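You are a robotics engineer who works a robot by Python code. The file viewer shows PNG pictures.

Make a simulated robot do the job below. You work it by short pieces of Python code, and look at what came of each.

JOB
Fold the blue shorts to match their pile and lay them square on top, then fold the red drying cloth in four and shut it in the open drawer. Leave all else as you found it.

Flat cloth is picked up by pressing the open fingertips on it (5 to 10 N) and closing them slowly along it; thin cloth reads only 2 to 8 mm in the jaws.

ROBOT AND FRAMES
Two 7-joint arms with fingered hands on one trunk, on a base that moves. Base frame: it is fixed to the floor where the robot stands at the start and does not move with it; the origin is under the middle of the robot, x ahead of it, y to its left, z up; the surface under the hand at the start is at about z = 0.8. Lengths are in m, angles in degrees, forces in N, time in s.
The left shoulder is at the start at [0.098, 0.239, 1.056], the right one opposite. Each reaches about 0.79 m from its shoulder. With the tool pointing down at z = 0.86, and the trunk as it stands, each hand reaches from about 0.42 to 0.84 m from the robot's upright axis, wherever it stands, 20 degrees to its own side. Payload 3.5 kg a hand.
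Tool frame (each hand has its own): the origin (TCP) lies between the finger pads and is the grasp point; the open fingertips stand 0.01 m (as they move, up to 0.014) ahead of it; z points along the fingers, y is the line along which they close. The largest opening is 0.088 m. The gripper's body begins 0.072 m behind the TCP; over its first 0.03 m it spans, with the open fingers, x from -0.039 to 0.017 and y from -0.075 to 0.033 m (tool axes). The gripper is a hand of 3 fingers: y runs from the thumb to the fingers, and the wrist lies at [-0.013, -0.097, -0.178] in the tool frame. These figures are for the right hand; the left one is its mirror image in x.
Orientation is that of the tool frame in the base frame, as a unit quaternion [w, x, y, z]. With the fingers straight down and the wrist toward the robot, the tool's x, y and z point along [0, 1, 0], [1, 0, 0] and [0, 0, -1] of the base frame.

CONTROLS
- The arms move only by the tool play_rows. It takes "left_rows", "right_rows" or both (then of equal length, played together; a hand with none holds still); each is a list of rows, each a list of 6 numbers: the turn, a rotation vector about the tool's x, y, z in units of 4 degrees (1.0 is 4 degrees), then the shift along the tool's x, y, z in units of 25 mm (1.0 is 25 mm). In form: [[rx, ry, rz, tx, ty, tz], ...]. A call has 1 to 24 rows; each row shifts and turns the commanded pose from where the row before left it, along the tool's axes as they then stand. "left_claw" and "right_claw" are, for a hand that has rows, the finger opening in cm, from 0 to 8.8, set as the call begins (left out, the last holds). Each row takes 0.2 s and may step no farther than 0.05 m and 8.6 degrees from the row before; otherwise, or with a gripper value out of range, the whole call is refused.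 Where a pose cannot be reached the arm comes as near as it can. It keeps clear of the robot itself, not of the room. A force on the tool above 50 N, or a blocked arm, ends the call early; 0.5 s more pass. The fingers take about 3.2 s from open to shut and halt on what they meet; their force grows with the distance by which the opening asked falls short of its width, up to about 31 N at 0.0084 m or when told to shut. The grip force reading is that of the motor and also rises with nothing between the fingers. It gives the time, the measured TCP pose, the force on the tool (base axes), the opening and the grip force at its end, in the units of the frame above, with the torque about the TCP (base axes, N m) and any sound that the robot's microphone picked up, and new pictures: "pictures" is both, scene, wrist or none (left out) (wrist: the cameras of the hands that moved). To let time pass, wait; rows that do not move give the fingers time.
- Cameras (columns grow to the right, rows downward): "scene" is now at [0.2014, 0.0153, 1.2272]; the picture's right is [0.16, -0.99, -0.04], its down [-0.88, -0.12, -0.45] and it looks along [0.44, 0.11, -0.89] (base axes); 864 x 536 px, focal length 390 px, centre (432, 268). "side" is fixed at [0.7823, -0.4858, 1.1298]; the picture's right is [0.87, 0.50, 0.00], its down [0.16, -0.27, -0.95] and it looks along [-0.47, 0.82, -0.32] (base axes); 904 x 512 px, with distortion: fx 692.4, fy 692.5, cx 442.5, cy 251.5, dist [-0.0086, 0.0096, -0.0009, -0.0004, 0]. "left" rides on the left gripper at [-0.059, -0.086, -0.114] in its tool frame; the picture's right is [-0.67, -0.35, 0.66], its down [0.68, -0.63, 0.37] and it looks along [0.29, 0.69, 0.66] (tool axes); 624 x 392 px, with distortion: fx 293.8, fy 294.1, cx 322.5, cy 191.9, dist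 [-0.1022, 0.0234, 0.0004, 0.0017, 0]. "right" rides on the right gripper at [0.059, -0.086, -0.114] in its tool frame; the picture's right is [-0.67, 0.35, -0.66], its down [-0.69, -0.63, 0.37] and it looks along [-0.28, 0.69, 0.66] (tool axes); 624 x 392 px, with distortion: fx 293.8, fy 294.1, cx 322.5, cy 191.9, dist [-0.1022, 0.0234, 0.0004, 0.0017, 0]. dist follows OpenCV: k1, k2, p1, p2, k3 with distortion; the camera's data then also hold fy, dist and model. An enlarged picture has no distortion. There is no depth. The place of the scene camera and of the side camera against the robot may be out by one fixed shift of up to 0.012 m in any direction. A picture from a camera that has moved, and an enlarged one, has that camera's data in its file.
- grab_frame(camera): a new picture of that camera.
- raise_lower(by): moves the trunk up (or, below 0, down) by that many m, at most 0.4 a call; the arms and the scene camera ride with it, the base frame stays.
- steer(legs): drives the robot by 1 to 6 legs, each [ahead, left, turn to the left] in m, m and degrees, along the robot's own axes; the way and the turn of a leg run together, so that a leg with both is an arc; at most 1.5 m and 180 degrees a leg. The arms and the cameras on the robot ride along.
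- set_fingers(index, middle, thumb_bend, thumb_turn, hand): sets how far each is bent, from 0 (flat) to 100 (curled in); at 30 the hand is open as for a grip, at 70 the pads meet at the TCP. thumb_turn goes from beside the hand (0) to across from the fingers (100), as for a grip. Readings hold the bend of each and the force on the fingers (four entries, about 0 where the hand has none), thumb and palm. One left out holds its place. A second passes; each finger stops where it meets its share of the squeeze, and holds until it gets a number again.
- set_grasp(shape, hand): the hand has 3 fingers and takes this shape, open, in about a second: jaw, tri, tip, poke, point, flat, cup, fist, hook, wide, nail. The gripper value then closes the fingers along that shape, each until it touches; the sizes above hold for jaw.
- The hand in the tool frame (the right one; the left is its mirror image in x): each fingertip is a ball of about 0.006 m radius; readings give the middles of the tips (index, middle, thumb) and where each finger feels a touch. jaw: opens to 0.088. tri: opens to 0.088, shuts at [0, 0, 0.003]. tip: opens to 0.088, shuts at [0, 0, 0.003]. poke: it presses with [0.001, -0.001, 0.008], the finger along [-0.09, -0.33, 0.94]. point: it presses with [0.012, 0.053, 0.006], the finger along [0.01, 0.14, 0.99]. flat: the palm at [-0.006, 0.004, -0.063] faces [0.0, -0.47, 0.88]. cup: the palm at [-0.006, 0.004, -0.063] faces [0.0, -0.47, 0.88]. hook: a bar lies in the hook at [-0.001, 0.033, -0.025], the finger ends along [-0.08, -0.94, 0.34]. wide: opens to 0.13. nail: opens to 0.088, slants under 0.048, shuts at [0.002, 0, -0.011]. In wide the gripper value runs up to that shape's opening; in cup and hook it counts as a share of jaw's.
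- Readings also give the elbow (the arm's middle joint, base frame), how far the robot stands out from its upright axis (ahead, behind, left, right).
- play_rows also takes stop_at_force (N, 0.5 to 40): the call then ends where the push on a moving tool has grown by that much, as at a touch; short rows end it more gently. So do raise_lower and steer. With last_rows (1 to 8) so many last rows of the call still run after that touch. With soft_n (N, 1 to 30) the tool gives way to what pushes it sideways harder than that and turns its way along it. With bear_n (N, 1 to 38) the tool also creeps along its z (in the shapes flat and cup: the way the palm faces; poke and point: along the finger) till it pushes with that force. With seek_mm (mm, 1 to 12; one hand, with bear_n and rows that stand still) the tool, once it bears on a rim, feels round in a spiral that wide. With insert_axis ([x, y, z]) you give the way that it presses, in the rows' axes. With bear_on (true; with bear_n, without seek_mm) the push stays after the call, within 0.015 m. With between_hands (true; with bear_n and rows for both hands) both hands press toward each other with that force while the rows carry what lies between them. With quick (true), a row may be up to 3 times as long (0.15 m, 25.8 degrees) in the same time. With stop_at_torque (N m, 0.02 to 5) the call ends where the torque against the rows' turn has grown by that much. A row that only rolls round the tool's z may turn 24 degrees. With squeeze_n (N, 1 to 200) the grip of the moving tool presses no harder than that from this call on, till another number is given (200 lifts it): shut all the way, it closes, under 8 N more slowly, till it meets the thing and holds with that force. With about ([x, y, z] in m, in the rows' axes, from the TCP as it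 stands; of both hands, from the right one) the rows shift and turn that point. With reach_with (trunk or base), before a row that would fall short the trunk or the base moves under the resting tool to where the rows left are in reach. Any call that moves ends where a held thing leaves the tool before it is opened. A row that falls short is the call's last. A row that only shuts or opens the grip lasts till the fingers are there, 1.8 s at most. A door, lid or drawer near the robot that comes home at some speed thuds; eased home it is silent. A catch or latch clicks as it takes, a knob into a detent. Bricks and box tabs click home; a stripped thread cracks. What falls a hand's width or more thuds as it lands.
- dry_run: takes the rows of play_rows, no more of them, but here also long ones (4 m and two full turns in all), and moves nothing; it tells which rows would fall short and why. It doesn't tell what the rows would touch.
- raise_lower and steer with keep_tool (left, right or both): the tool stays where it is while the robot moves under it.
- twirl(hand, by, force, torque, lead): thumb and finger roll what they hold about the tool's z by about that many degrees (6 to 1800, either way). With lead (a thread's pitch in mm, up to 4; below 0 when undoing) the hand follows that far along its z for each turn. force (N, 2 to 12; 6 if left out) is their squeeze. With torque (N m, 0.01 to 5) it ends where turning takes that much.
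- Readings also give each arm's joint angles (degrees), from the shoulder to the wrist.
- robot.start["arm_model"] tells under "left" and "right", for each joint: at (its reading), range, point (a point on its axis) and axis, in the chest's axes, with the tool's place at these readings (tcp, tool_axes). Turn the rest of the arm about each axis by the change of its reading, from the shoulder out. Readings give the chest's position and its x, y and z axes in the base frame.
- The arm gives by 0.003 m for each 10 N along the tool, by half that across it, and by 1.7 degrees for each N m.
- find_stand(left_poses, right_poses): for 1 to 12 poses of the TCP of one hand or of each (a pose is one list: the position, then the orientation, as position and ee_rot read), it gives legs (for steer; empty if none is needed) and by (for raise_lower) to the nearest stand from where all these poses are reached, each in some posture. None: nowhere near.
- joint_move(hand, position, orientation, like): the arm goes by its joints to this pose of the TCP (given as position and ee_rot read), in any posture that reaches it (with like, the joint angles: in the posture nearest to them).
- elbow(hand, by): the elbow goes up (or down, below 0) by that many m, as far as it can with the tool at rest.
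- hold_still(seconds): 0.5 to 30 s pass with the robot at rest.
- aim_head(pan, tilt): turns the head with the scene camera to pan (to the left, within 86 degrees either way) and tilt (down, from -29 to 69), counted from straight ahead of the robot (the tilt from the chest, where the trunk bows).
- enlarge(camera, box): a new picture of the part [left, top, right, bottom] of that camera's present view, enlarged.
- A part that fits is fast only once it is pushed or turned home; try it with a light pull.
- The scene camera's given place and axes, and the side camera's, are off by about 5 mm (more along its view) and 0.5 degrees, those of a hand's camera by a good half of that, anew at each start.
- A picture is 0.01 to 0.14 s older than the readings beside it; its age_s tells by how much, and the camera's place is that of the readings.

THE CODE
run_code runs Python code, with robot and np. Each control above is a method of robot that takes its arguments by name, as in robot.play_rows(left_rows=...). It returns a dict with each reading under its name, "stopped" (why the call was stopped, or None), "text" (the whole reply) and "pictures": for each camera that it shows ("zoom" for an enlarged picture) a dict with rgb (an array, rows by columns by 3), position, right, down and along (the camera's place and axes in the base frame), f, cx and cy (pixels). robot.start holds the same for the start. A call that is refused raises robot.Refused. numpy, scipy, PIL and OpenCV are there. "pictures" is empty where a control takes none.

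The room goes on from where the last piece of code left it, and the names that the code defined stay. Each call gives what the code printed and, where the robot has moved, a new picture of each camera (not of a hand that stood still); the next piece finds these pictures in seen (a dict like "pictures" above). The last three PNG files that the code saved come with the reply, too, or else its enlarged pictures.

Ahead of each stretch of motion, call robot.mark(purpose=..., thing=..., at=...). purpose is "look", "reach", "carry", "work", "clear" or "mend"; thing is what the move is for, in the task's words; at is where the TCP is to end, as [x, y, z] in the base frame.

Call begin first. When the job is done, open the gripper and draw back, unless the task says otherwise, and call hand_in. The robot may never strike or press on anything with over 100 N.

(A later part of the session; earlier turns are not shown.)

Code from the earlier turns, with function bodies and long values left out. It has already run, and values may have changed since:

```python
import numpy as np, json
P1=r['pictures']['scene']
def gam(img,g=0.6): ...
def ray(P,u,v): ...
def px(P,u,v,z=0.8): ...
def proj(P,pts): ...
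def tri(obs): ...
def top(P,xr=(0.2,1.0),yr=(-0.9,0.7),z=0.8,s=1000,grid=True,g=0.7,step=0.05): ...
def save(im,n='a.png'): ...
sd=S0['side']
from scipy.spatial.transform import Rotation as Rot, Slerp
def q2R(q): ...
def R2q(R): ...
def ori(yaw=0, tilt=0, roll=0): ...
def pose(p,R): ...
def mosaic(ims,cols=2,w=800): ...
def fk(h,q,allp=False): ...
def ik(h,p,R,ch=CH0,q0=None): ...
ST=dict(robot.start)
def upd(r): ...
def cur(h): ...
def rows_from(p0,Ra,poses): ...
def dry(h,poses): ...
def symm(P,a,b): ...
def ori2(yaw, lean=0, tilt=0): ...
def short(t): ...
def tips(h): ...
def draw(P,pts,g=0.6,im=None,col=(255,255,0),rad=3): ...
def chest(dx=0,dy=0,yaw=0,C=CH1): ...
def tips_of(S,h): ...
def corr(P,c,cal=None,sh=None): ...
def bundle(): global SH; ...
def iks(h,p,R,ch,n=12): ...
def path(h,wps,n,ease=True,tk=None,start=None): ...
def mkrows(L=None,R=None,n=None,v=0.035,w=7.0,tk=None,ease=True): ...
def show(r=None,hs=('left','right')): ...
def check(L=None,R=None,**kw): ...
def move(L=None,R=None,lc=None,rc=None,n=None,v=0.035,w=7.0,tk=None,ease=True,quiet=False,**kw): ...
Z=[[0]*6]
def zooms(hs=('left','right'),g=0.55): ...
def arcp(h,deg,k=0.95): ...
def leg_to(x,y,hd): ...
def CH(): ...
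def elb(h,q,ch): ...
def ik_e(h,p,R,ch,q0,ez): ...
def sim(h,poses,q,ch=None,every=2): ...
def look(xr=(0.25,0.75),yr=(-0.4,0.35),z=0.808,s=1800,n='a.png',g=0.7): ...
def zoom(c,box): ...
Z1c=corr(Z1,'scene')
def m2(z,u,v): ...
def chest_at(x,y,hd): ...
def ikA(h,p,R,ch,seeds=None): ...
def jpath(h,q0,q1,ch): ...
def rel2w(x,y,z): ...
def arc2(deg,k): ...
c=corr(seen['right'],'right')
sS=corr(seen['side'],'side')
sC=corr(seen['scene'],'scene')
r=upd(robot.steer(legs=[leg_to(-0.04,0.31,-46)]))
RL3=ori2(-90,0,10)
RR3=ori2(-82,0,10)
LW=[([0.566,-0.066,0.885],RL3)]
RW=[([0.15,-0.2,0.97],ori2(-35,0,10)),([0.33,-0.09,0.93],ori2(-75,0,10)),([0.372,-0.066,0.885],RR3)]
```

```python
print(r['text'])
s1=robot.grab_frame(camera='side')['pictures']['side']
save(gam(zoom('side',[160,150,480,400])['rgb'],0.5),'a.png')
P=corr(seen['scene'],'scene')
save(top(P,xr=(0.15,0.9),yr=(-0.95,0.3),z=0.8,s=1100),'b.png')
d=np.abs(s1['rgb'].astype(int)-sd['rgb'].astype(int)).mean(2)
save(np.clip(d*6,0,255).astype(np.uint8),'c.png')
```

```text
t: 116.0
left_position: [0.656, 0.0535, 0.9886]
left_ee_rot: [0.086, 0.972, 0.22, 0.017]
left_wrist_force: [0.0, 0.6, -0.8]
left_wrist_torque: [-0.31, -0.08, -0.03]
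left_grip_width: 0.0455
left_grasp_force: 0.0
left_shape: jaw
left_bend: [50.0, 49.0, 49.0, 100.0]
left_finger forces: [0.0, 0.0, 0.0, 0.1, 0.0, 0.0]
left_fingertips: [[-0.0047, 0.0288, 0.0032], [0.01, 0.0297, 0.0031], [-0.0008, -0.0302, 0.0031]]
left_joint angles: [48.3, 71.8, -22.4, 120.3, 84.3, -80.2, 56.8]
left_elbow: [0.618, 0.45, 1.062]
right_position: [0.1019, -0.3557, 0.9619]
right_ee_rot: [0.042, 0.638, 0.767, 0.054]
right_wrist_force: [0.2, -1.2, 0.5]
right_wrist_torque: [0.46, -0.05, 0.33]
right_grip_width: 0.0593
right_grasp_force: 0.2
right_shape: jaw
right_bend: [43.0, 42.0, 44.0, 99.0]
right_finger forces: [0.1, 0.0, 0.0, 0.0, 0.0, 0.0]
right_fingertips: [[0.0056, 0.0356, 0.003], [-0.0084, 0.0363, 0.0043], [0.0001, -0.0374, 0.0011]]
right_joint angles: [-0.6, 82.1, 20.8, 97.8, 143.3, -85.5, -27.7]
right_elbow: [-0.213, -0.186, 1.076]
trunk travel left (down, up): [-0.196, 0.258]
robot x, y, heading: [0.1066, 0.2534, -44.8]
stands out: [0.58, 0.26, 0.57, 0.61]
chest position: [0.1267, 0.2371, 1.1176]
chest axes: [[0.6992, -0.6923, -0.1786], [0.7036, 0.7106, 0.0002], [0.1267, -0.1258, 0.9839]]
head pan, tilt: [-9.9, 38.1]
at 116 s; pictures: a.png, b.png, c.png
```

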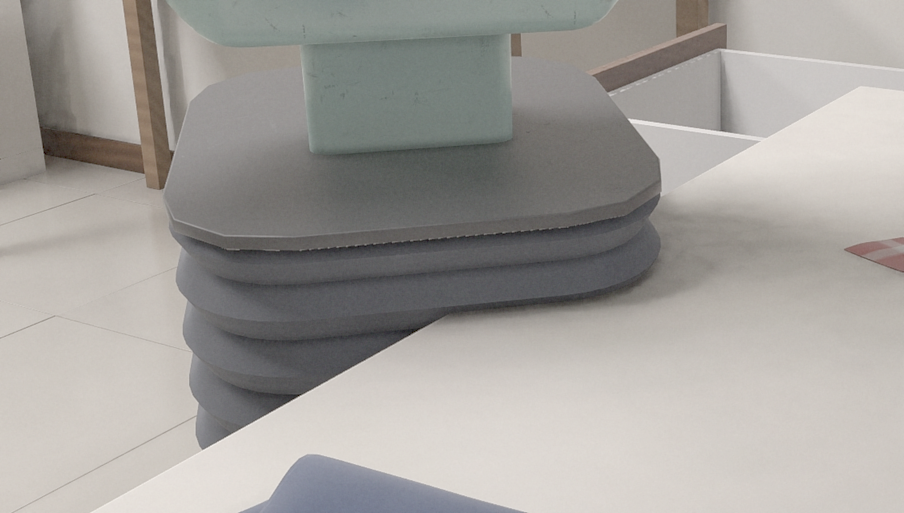

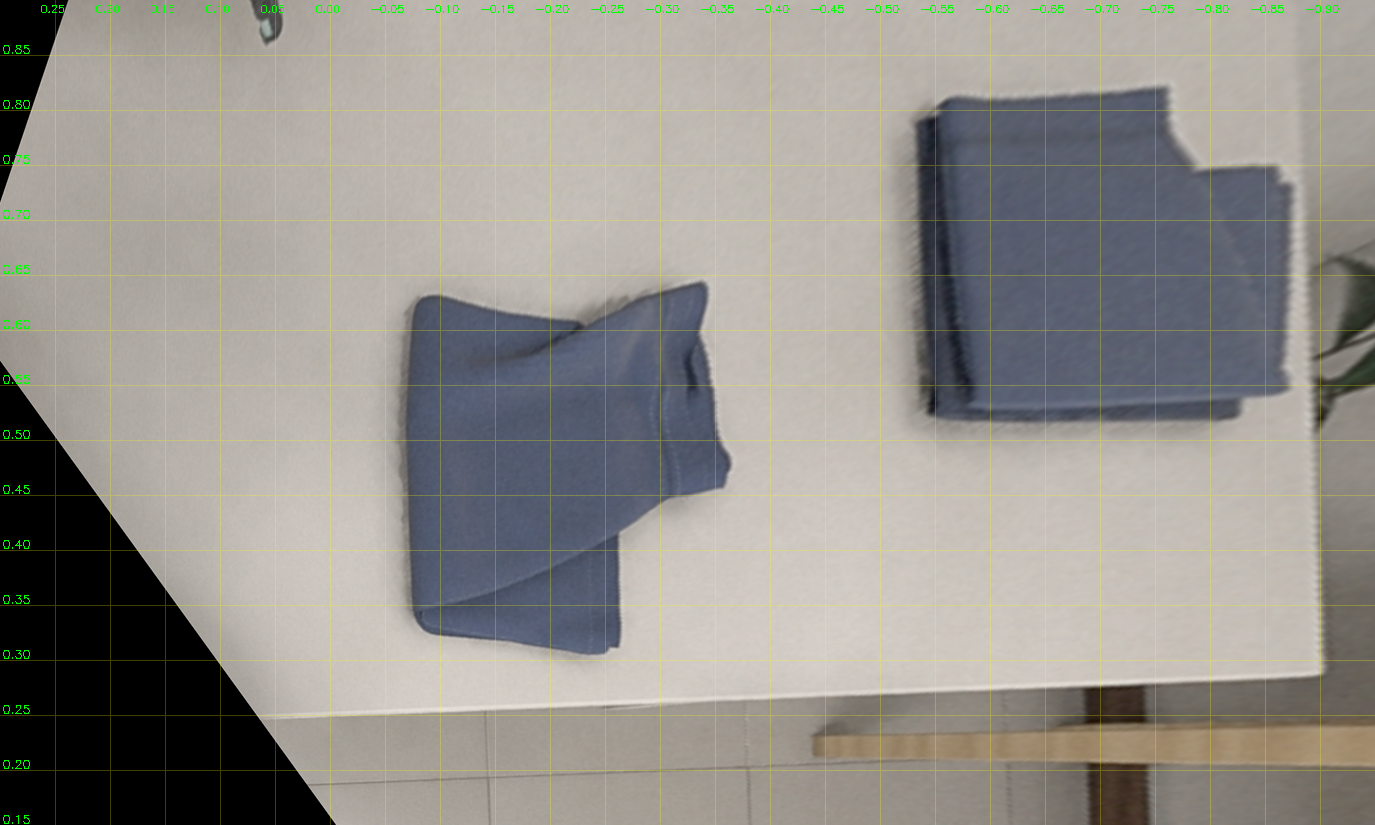

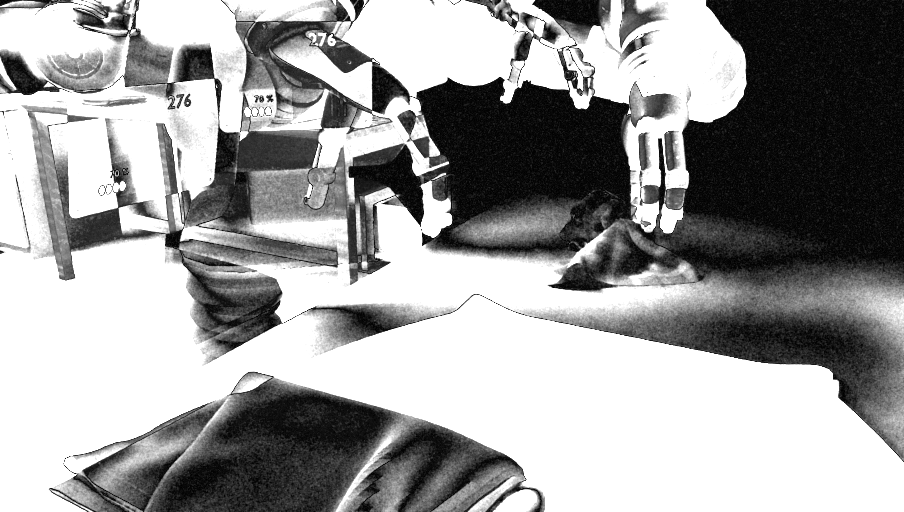

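```python
def leg_to(x,y,hd,frm=None):
    bx,by,bh=ST['robot x, y, heading'] if frm is None else frm
    th=np.radians(hd-bh);k=np.sinc(th/2/np.pi)
    d=Rot.from_euler('z',-(bh+(hd-bh)/2),degrees=True).apply([x-bx,y-by,0])/k
    return [float(d[0]),float(d[1]),float(hd-bh)]
robot.mark(purpose="mend", thing="blue shorts", at=[0.51,0.11,0.989])
r=upd(robot.steer(legs=[leg_to(-0.04,0.31,-44.8)]));show(r)
for mid in ([([0.12,-0.22,0.97],ori2(-25,0,10)),([0.31,-0.1,0.93],ori2(-72,0,10))],[([0.15,-0.27,0.97],ori2(-20,0,10)),([0.33,-0.14,0.93],ori2(-65,0,10))]):
    RW=mid+[([0.372,-0.066,0.885],RR3)]
    check(L=LW,R=RW)
    check(L=LW+[([0.566,-0.066,0.82],RL3)],R=RW+[([0.372,-0.066,0.82],RR3)])
```

```text
t 118.0 stopped None base [-0.0341, 0.3142, -44.8]
  left [0.5092, 0.1098, 0.9887] F [0.9, 0.0, 1.2] w 0.0455 g 0.1 ff [0.1, 0.0, 0.1, 0.1, 0.1, 0.1] q [48.3, 71.7, -22.5, 120.3, 84.3, -80.2, 56.7]
  right [-0.0455, -0.2984, 0.9615] F [-0.5, -1.4, -0.1] w 0.0593 g 0.1 ff [0.0, 0.0, 0.0, 0.0, 0.0, 0.0] q [-0.5, 82.1, 20.7, 97.8, 143.3, -85.5, -27.7]
19 rows: every row is in reach
21 rows: every row is in reach
20 rows: every row is in reach
23 rows: every row is in reach
at 118 s; pictures: scene, right, left, side
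```

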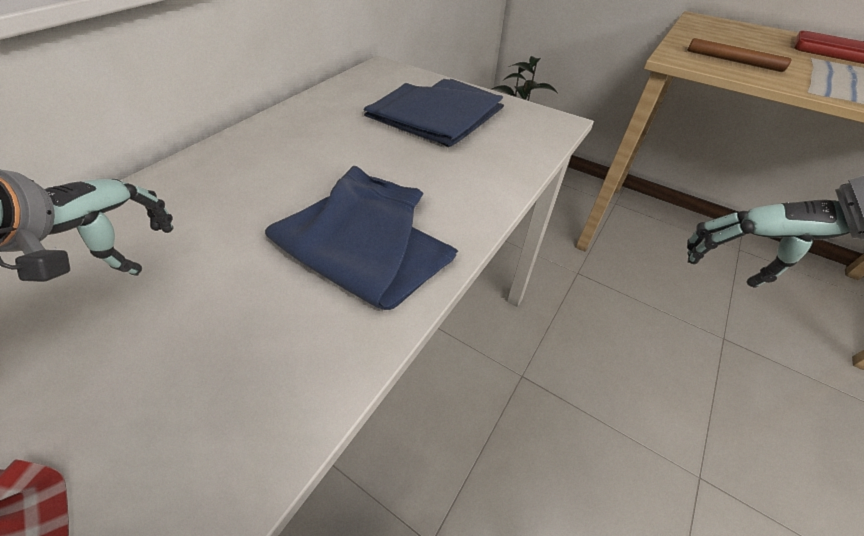

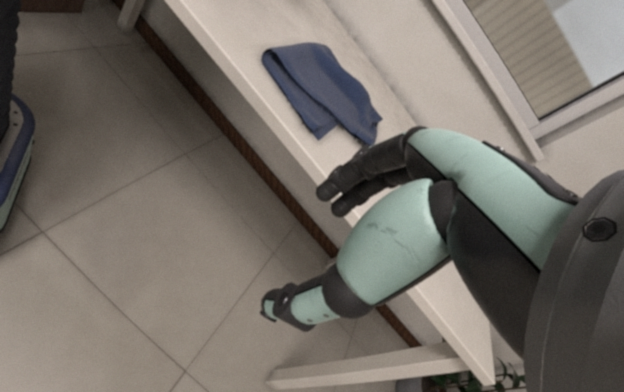

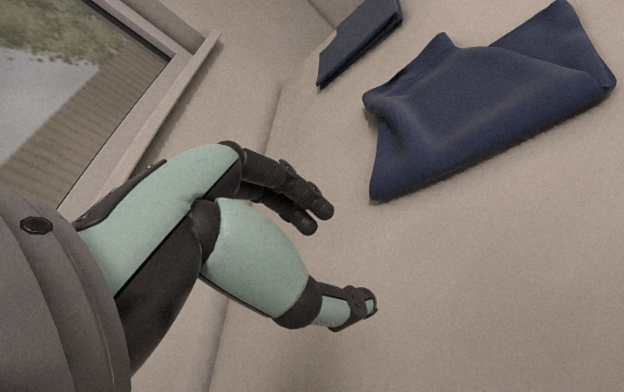

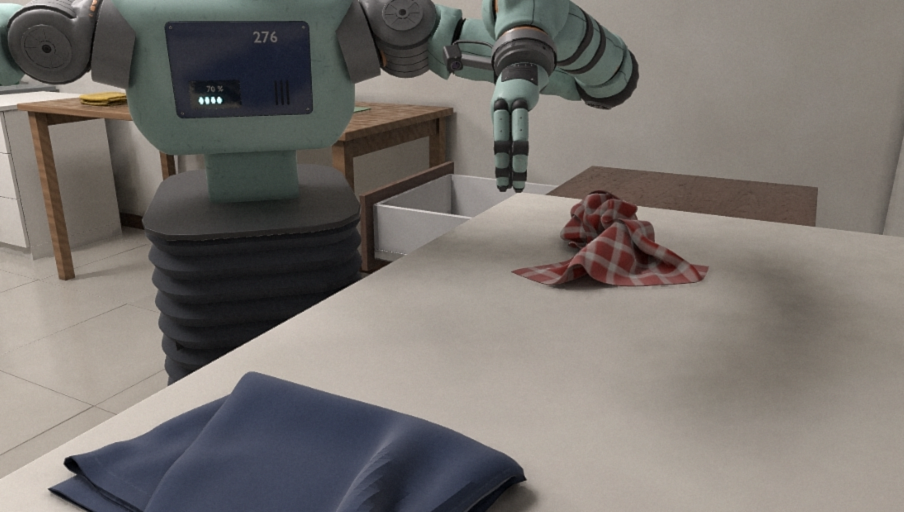

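```python
RW=[([0.12,-0.22,0.97],ori2(-25,0,10)),([0.31,-0.1,0.93],ori2(-72,0,10)),([0.372,-0.070,0.87],RR3)]
LW=[([0.568,-0.070,0.87],RL3)]
robot.mark(purpose="reach", thing="blue shorts", at=[0.372,-0.07,0.87])
r=move(L=LW,R=RW,lc=6.2,rc=6.2);print(r['left_elbow'],r['right_elbow'],tips('left'),tips('right'))
def wl(): return corr(robot.grab_frame(camera='left')['pictures']['left'],'left')
def wr(): return corr(robot.grab_frame(camera='right')['pictures']['right'],'right')
def scn(): return corr(robot.grab_frame(camera='scene')['pictures']['scene'],'scene')
def sde(): return corr(robot.grab_frame(camera='side')['pictures']['side'],'side')
save(np.hstack([top(W_,xr=(0.3,0.64),yr=(-0.18,0.0),z=0.812,s=2500,step=0.02,g=0.5)[:849,:449] for W_ in (wl(),wr(),scn())]))
```

```text
t 123.0 stopped None base [-0.034, 0.3141, -44.8]
  left [0.5686, -0.07, 0.8711] F [-0.1, -0.4, 0.1] w 0.0614 g 0.1 ff [0.0, 0.0, 0.1, 0.1, 0.1, 0.0] q [66.4, 35.2, -31.6, 58.7, 91.1, -65.6, -9.9]
  right [0.3723, -0.0702, 0.8692] F [0.4, -1.7, 0.8] w 0.0609 g 0.1 ff [0.1, 0.0, 0.0, 0.0, 0.0, 0.0] q [87.9, 14.2, -75.0, 78.5, 86.9, -137.4, 165.3]
  * left joints allow a turn about the tool's z of: [30.0, -120.0]
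  * right joints allow a turn about the tool's z of: [0.0, -180.0]
[0.445, 0.312, 1.005] [0.093, -0.091, 1.057] [[ 0.56372636 -0.10717084  0.8738778 ]
 [ 0.57862586 -0.10679846  0.87444899]
 [ 0.56818856 -0.03304831  0.86124336]] [[ 0.38209727 -0.10583912  0.87272941]
 [ 0.36826717 -0.10803977  0.8719978 ]
 [ 0.36725334 -0.03395532  0.86140035]]
at 123 s; pictures: scene, right, left, side, a.png
```

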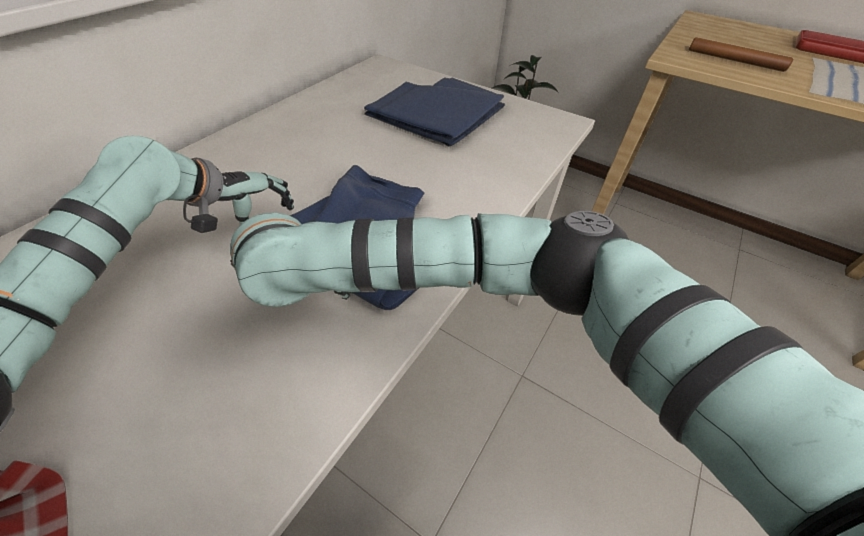

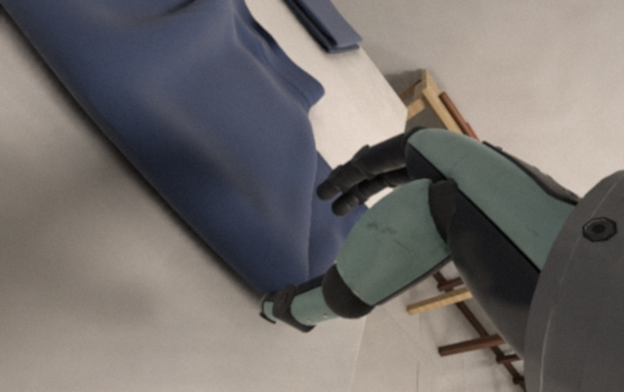

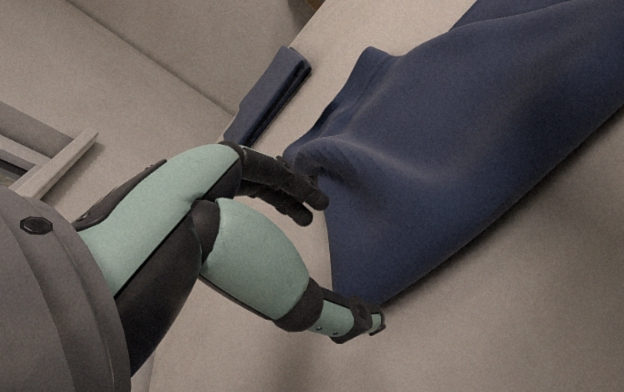

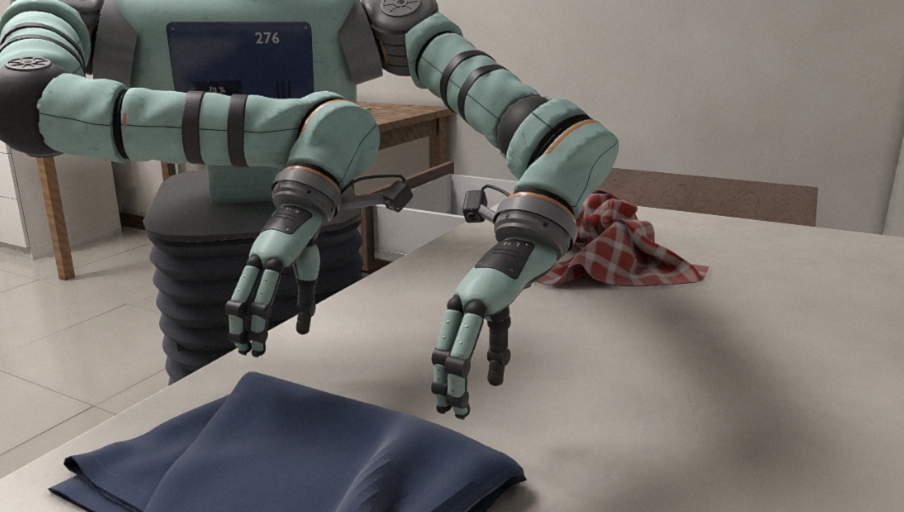

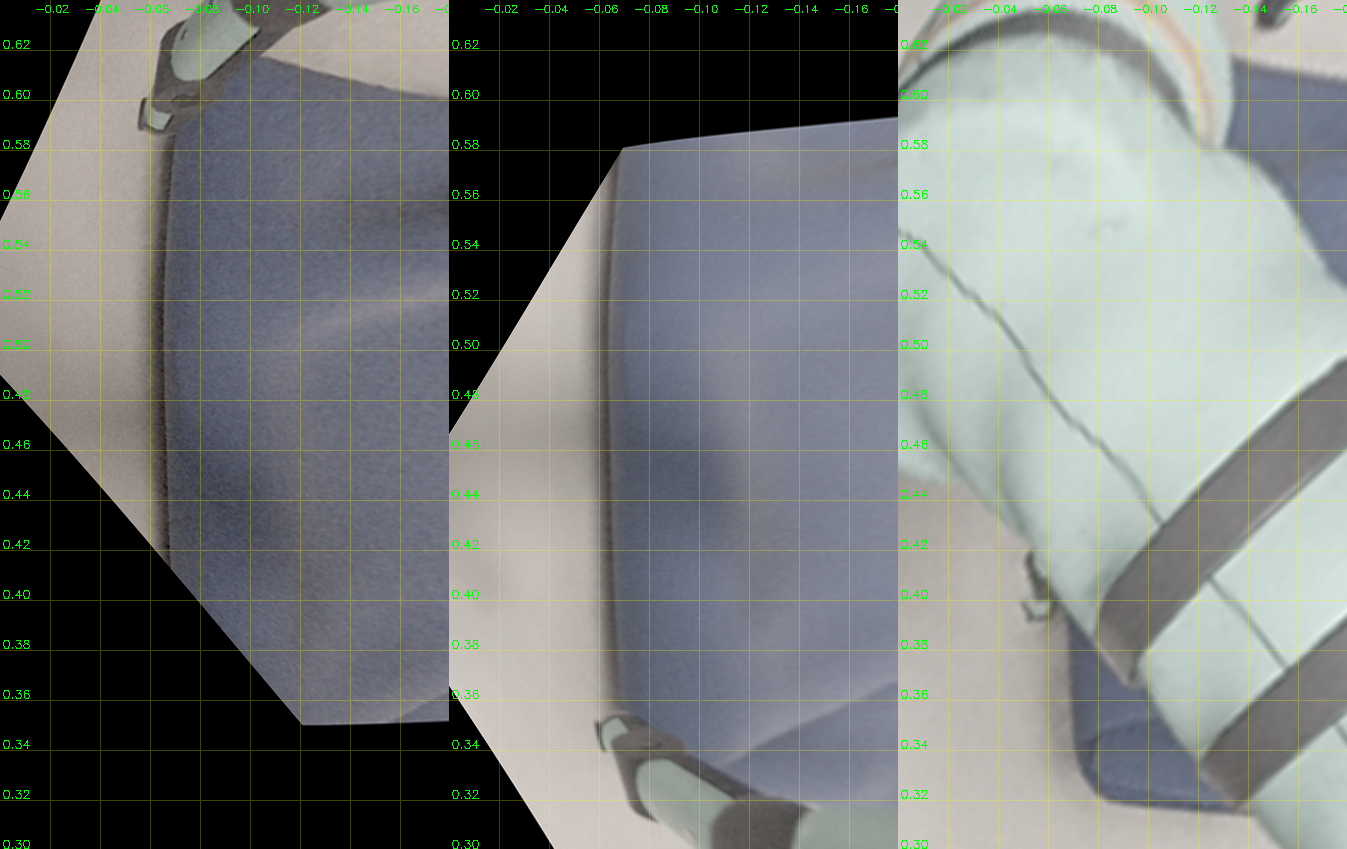

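```python
RR3=ori2(-77,0,10)
LW=[([0.566,-0.079,0.826],RL3)];RW=[([0.374,-0.079,0.826],RR3)]
check(L=LW+[([0.566,-0.104,0.818],ori2(-90,0,28))],R=RW+[([0.38,-0.103,0.818],ori2(-77,0,28))])
robot.mark(purpose="reach", thing="blue shorts", at=[0.374,-0.079,0.818])
r=move(L=LW,R=RW,n=5,quiet=True)
r=upd(robot.play_rows(left_rows=Z*7,right_rows=Z*7,bear_n=7));show(r);print(tips('left'),tips('right'))
```

```text
6 rows: every row is in reach
t 126.3 stopped None base [-0.034, 0.3141, -44.8]
  left [0.5658, -0.0804, 0.8177] F [0.5, -0.2, 1.3] w 0.0614 g 0.0 ff [0.1, 0.1, 0.0, 0.0, 0.1, 0.1] q [65.1, 29.8, -31.4, 50.1, 89.2, -59.5, -18.9]
  right [0.3741, -0.0797, 0.8195] F [0.1, -0.9, 2.1] w 0.0609 g 0.1 ff [0.1, 0.0, 0.0, 0.0, 0.0, 0.0] q [83.0, 14.6, -77.8, 76.8, 73.0, -123.5, 154.1]
  * left joints allow a turn about the tool's z of: [20.0, -110.0]
  * right joints allow a turn about the tool's z of: [20.0, -170.0]
[[ 0.56092636 -0.11757084  0.8204778 ]
 [ 0.57582586 -0.11719846  0.82104899]
 [ 0.56538856 -0.04344831  0.80784336]] [[ 0.38687658 -0.11440725  0.82277959]
 [ 0.37328381 -0.11776596  0.82200132]
 [ 0.36601209 -0.04395378  0.8119652 ]]
at 126 s; pictures: scene, right, left, side
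```

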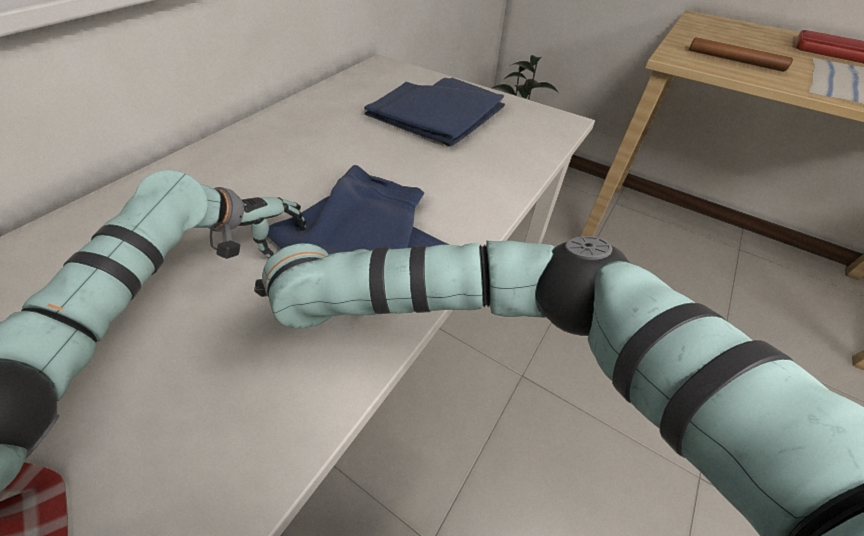

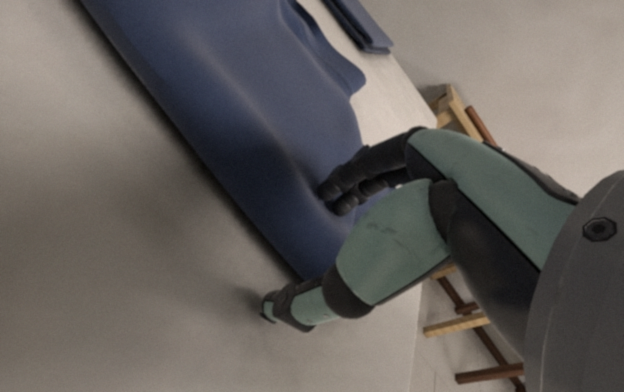

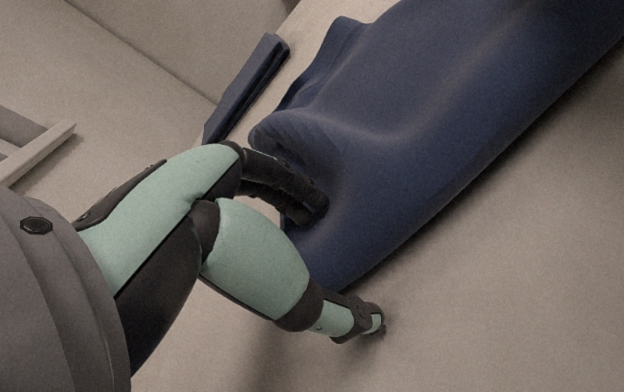

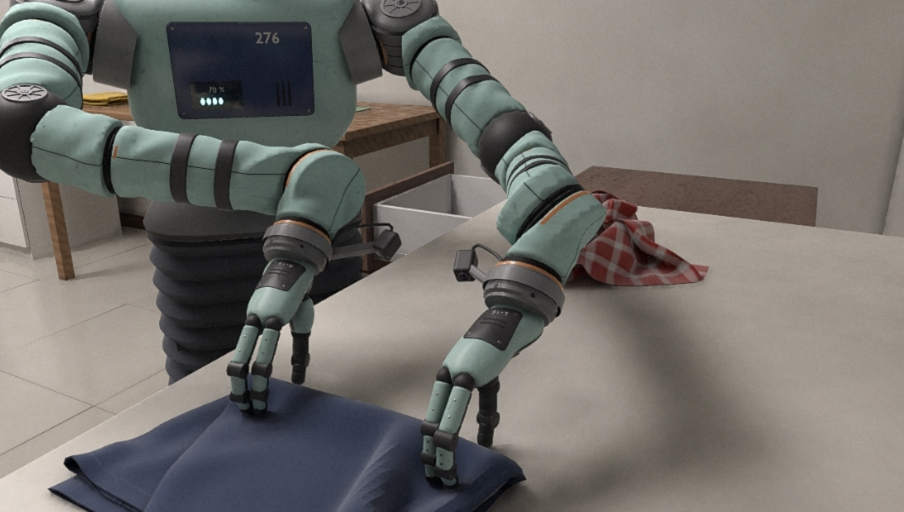

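```python
def scoop(h,yaw,zf,zt,s0=0.074,n=11,cap=28):
    T=tips(h);F=(T[0]+T[1])/2;F[2]=zf;poses=[]
    for k in range(1,n+1):
        s=max(s0-0.0055*k,0.02);tl=min(cap,np.degrees(np.arcsin((zf-zt)/s)))
        R=ori2(yaw,0,tl);m=-1 if h=='right' else 1
        poses.append((F-R.apply([0.002*m,s/2,0.003]),R))
    return rows_from(*cur(h),poses)
lr=scoop('left',-90,0.819,0.8078)+Z*3;rr=scoop('right',-77,0.820,0.8085)+Z*3
robot.mark(purpose="reach", thing="blue shorts", at=[0.38,-0.105,0.818])
r=upd(robot.play_rows(left_rows=lr,right_rows=rr,left_claw=0,right_claw=0,bear_n=5));show(r);print(r['left_fingertips'],r['right_fingertips'],tips('left'),tips('right'))
pl,Rl=cur('left');pr,Rr=cur('right');G3=(pl.copy(),pr.copy())
robot.mark(purpose="carry", thing="blue shorts", at=[float(a) for a in pr+[0,-0.01,0.06]])
r=move(L=[(pl+[0,-0.01,0.06],Rl)],R=[(pr+[0,-0.01,0.06],Rr)],n=7);print(r['left_fingertips'],r['right_fingertips'])
zooms()
```

```text
t 129.6 stopped None base [-0.034, 0.3141, -44.8]
  left [0.5666, -0.1077, 0.8203] F [-0.1, -1.3, 6.6] w 0.0 g 31.3 ff [0.1, 0.0, 0.0, 0.0, 0.1, 0.0] q [59.5, 24.5, -20.1, 47.0, 97.7, -46.0, -44.5]
  right [0.38, -0.1061, 0.8189] F [0.6, 0.2, 4.4] w 0.0 g 31.0 ff [0.0, 0.1, 0.0, 0.0, 0.0, 0.1] q [82.1, 11.1, -85.2, 72.3, 60.7, -128.4, 160.5]
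  * left joints allow a turn about the tool's z of: [20.0, -10.0]
  * right joints allow a turn about the tool's z of: [40.0, -110.0]
[[-0.0048, 0.0021, 0.0031], [0.0079, 0.0025, 0.0041], [-0.0003, -0.0127, 0.0031]] [[0.0058, 0.0034, 0.0042], [-0.0097, 0.0028, 0.003], [0.0011, -0.012, 0.0024]] [[ 0.56180627 -0.11104063  0.81859111]
 [ 0.57450693 -0.11182619  0.81786588]
 [ 0.56624154 -0.09801772  0.81151849]] [[ 0.38676907 -0.10965298  0.81680332]
 [ 0.37141586 -0.1120531   0.8175572 ]
 [ 0.37896801 -0.09663347  0.81113534]]
t 131.5 stopped None base [-0.034, 0.3141, -44.8]
  left [0.5666, -0.1182, 0.8771] F [-1.0, -1.5, -1.4] w 0.0 g 31.5 ff [0.0, 0.0, 0.0, 0.0, 0.0, 0.0] q [62.9, 28.1, -22.7, 53.5, 93.7, -48.9, -31.1]
  right [0.3803, -0.1176, 0.8773] F [0.7, -0.9, 0.4] w 0.0 g 31.3 ff [0.0, 0.0, 0.1, 0.0, 0.0, 0.0] q [85.4, 15.8, -79.5, 79.4, 67.0, -136.1, 160.2]
  * left joints allow a turn about the tool's z of: [20.0, -10.0]
  * right joints allow a turn about the tool's z of: [40.0, -100.0]
[[-0.0048, 0.0021, 0.0031], [0.0091, 0.0029, 0.0037], [-0.0003, -0.0129, 0.002]] [[0.0055, 0.0029, 0.0036], [-0.0099, 0.0031, 0.0036], [0.0003, -0.0112, 0.0022]]
at 132 s; pictures: scene, right, left, side, z.png
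```

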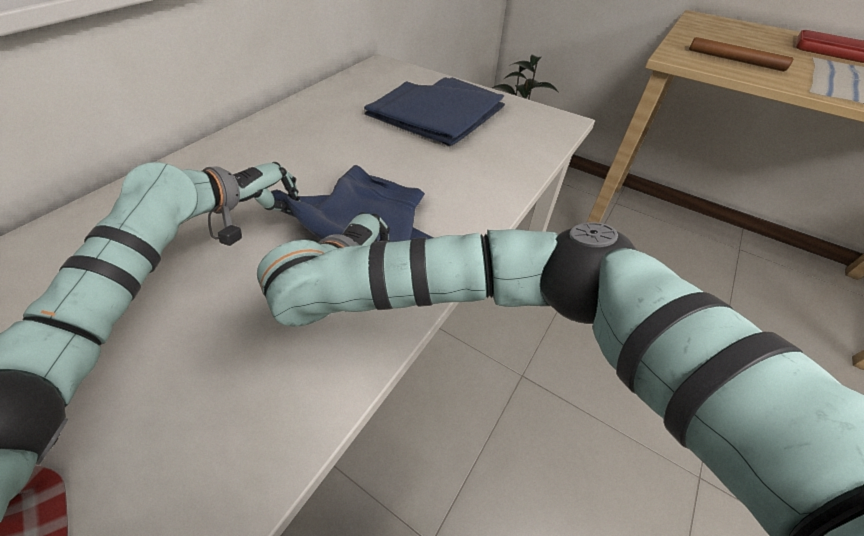

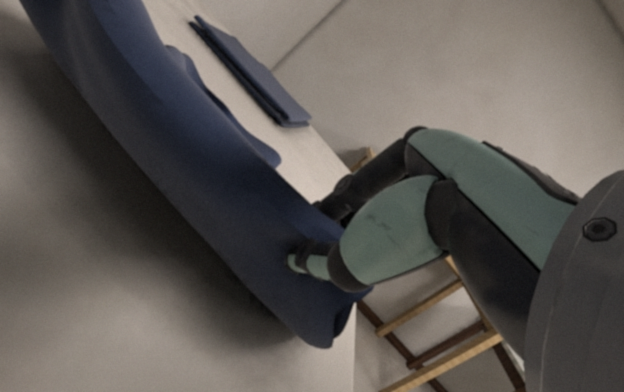

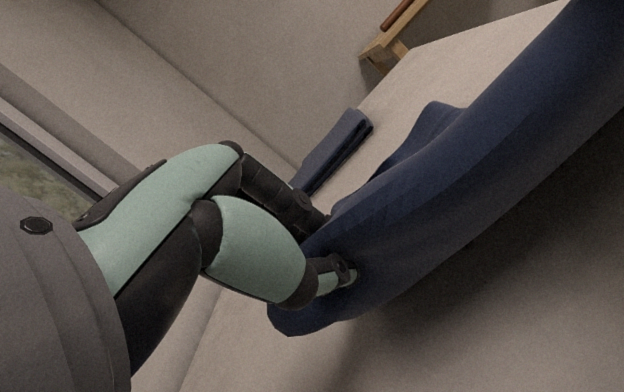

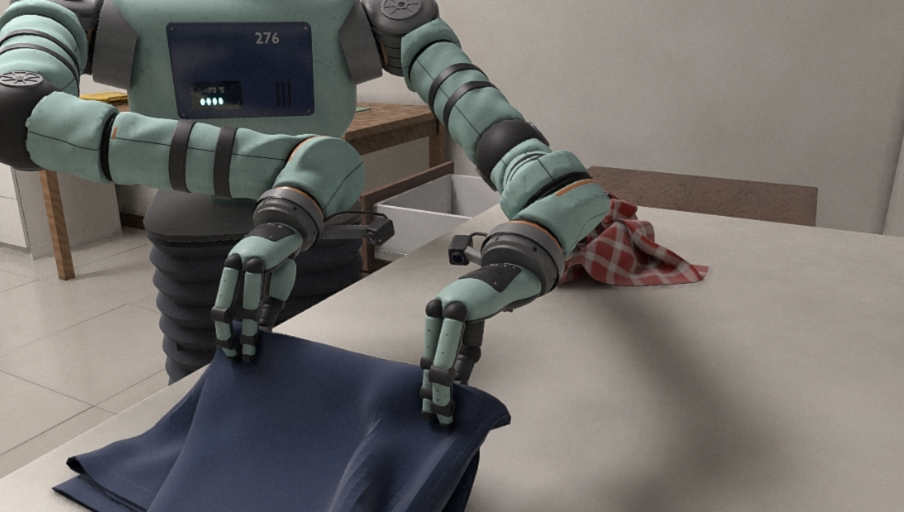

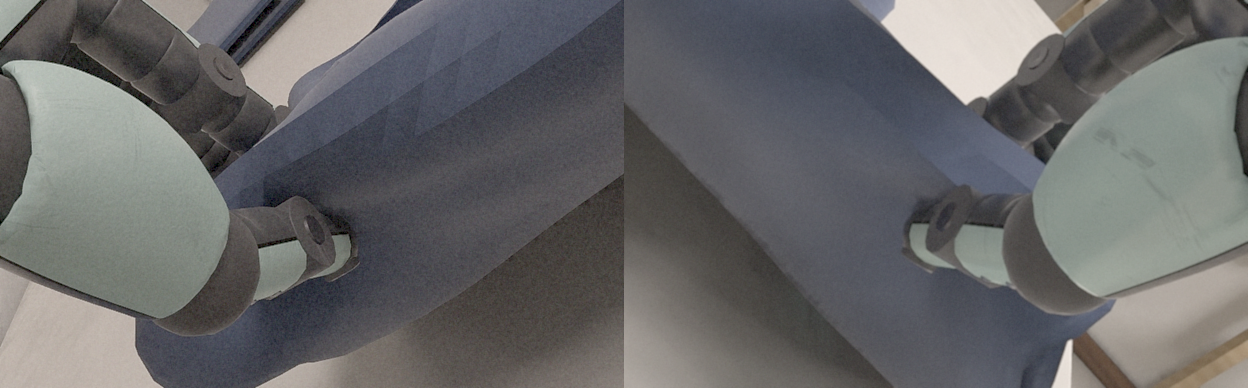

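```python
HS=0.0935
def pair(M,phi,tilt,hs=None,offL=0,offR=13):
    hs=HS if hs is None else hs
    d=np.array([np.cos(np.radians(phi)),np.sin(np.radians(phi)),0])*hs;M=np.array(M,float)
    return (M+d,ori2(phi-90+offL,0,tilt)),(M-d,ori2(phi-90+offR,0,tilt))
def pairs(lst,**k):
    o=[pair(*a,**k) for a in lst];return [x[0] for x in o],[x[1] for x in o]
Mend=rel2w(0.66,0.0,1.11);print(Mend)
LW,RW=pairs([([0.468,-0.135,0.96],3,26),([0.455,-0.15,1.05],15,22),(Mend+[0.005,0,-0.01],32,20),(Mend,45.2,20)])
tk=[0,1,2,2.8,3.4]
if check(L=LW,R=RW,tk=tk,v=0.025):
    robot.mark(purpose="carry", thing="blue shorts", at=[float(a) for a in RW[-1][0]])
    r=move(L=LW,R=RW,tk=tk,v=0.025)
```

```text
[ 0.43431669 -0.15095858  1.11      ]
18 rows: every row is in reach
t 137.4 stopped None base [-0.034, 0.3141, -44.8]
  left [0.4997, -0.0836, 1.1098] F [0.4, -2.3, -0.9] w 0.0 g 31.0 ff [0.0, 0.0, 0.0, 0.0, 0.1, 0.0] q [85.9, 38.9, -38.2, 91.2, 67.1, -106.7, 85.7]
  right [0.3684, -0.2158, 1.1096] F [0.2, -0.9, -0.3] w 0.0 g 31.0 ff [0.0, 0.0, 0.1, 0.0, 0.0, 0.0] q [92.4, 49.2, -51.5, 91.3, 74.4, -83.9, 73.7]
  * left joints allow a turn about the tool's z of: [110.0, -60.0]
  * right joints allow a turn about the tool's z of: [80.0, -100.0]
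at 137 s; pictures: scene, right, left, side
```

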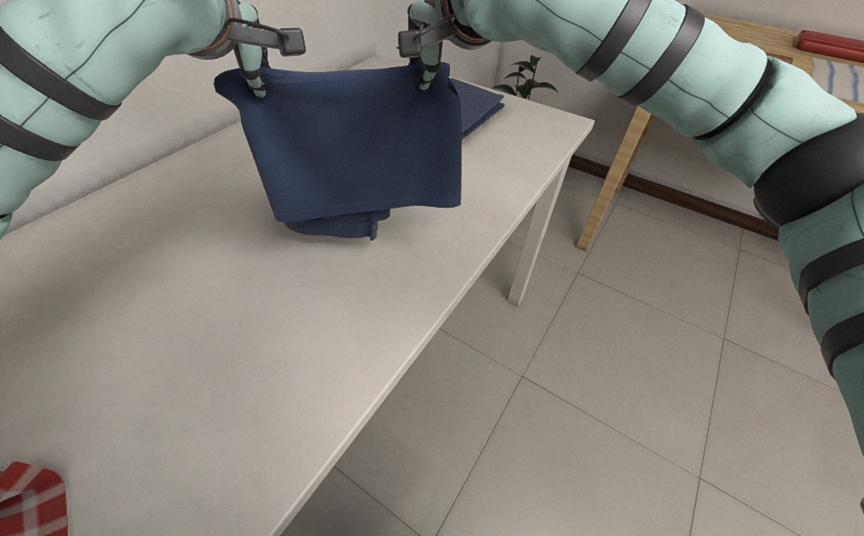

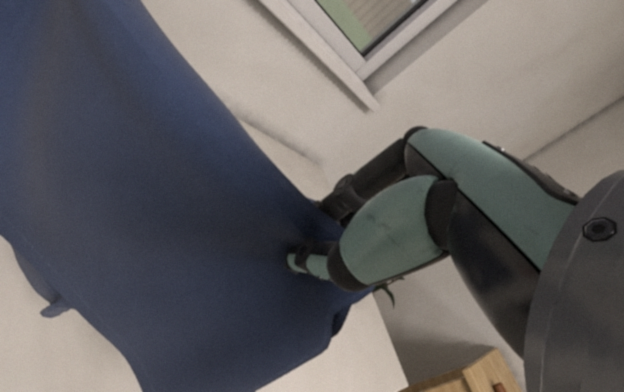

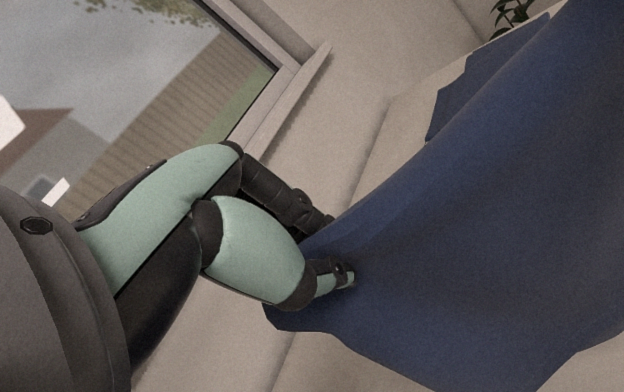

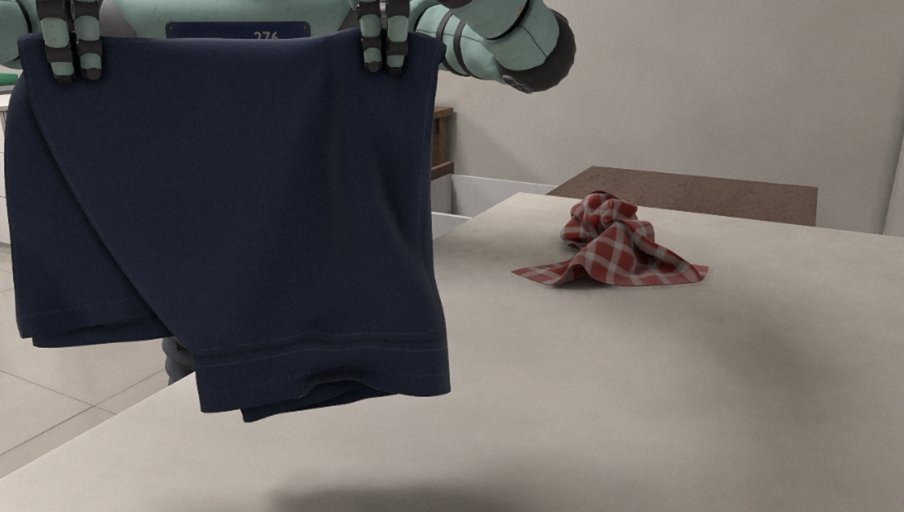

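```python
sS=corr(seen['side'],'side');sC=corr(seen['scene'],'scene')
pl,_=cur('left');pr,_=cur('right');M=(pl+pr)/2;d=(pl-pr)/np.linalg.norm(pl-pr);nn=np.cross(d,[0,0,1])
def rep(n,obs):
    p,e=tri(obs);print(n,'along(left+)',round((p-M)@d,3),'fwd',round((p-M)@nn,3),'z',round(p[2]-M[2],3),np.round(e,3))
rep('fold left end',[(sS,446,50),(sC,215,83)]);rep('fold right end',[(sS,18,42),(sC,447,66)])
rep('hem outer',[(sS,36,346),(sC,461,205)]);rep('waist fold corner',[(sS,450,392),(sC,287,226)]);rep('waist seam corner',[(sS,244,421),(sC,372,240)])
print('wood table leg',px(sC,583,250,0),'corner',px(sC,646,68,0.76),'chair',px(sC,858,366,0),px(sC,850,275,0), 'white leg',px(sC,514,304,0))
```

```text
fold left end along(left+) 0.141 fwd -0.009 z 0.006 [0. 0.]
fold right end along(left+) -0.125 fwd -0.003 z 0.014 [0.001 0.001]
hem outer along(left+) -0.156 fwd -0.02 z -0.191 [0.001 0.001]
waist fold corner along(left+) 0.13 fwd 0.03 z -0.245 [0.004 0.004]
waist seam corner along(left+) -0.016 fwd -0.004 z -0.264 [0.004 0.004]
wood table leg [ 0.21069127 -1.31689569  0.        ] corner [ 0.29131171 -1.48195593  0.76      ] chair [-0.87165636 -1.36679345  0.        ] [-0.85094278 -1.92416779  0.        ] white leg [ 0.32695448 -0.83221332  0.        ]
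at 137 s; pictures: none, as the robot has not moved
```

```python
robot.mark(purpose="carry", thing="blue shorts", at=[0.64,-0.76,1.11])
r=upd(robot.steer(legs=[leg_to(-0.025,-0.695,2)]));show(r)
```

```text
t 143.1 stopped None base [-0.0252, -0.7007, 2.9]
  left [0.6277, -0.5736, 1.1103] F [0.4, -1.5, -1.0] w 0.0 g 31.2 ff [0.0, 0.0, 0.1, 0.0, 0.0, 0.1] q [86.0, 38.9, -38.2, 91.1, 67.2, -106.8, 85.6]
  right [0.6371, -0.7603, 1.1095] F [1.6, 1.1, -1.0] w 0.0 g 30.9 ff [0.0, 0.1, 0.0, 0.0, 0.1, 0.0] q [92.2, 49.3, -51.4, 91.3, 74.6, -83.5, 73.0]
  * cut short: leg 1
at 143 s; pictures: scene, right, left, side
```

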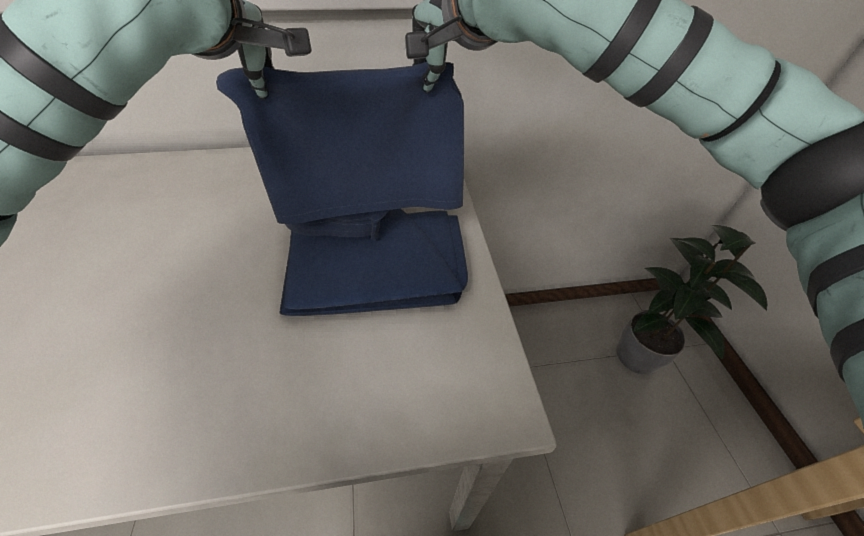

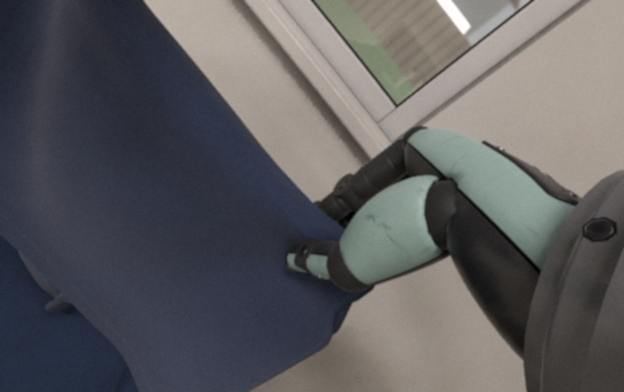

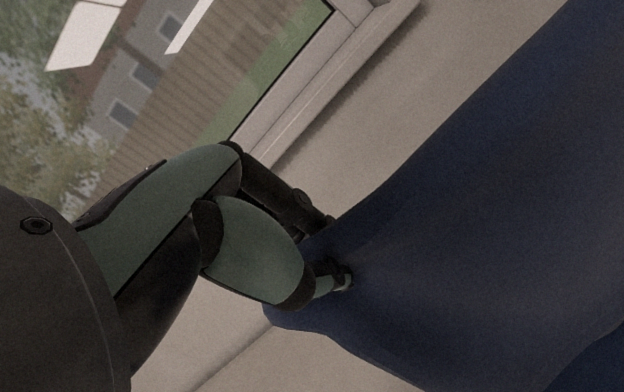

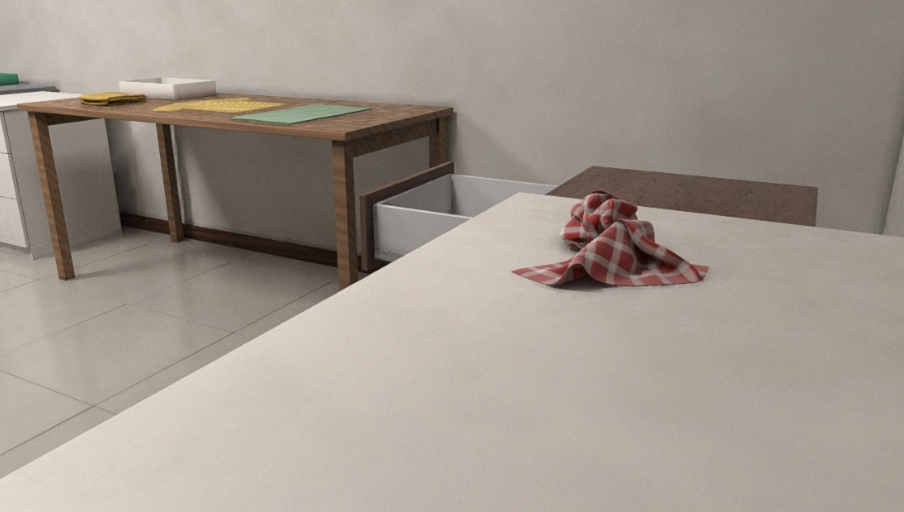

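```python
print('\n'.join(l for l in r['text'].split('\n') if not l.startswith(('left_','right_'))));print({k:v for k,v in r.items() if k not in robot.start})
Pq=zoom('scene',[260,190,500,340]);save(np.hstack([top(Pq,xr=(0.44,0.84),yr=(-0.9,-0.48),z=0.826,s=1800)[:719,:755],top(Z1c,xr=(0.44,0.84),yr=(-0.9,-0.48),z=0.826,s=1800)[:719,:755]]))
lst=[([0.72,-0.668,1.115],92,28),([0.785,-0.666,1.10],92,35),([0.775,-0.666,1.045],92,38),([0.735,-0.667,1.005],92,42),([0.63,-0.670,0.925],92,45),([0.537,-0.672,0.858],92,42)]
LW,RW=pairs(lst);check(L=LW,R=RW)
```

```text
t: 143.1
trunk travel left (down, up): [-0.196, 0.258]
robot x, y, heading: [-0.0252, -0.7007, 2.9]
stands out: [0.69, 0.26, 0.4, 0.43]
chest position: [0.0011, -0.7043, 1.1176]
chest axes: [[0.9823, 0.0513, -0.1802], [-0.0523, 0.9986, -0.0008], [0.18, 0.0102, 0.9836]]
head pan, tilt: [-9.9, 38.1]
cut short: leg 1
{'cut short': 'leg 1'}
20 rows: every row is in reach
at 146 s; pictures: scene, side, a.png
```

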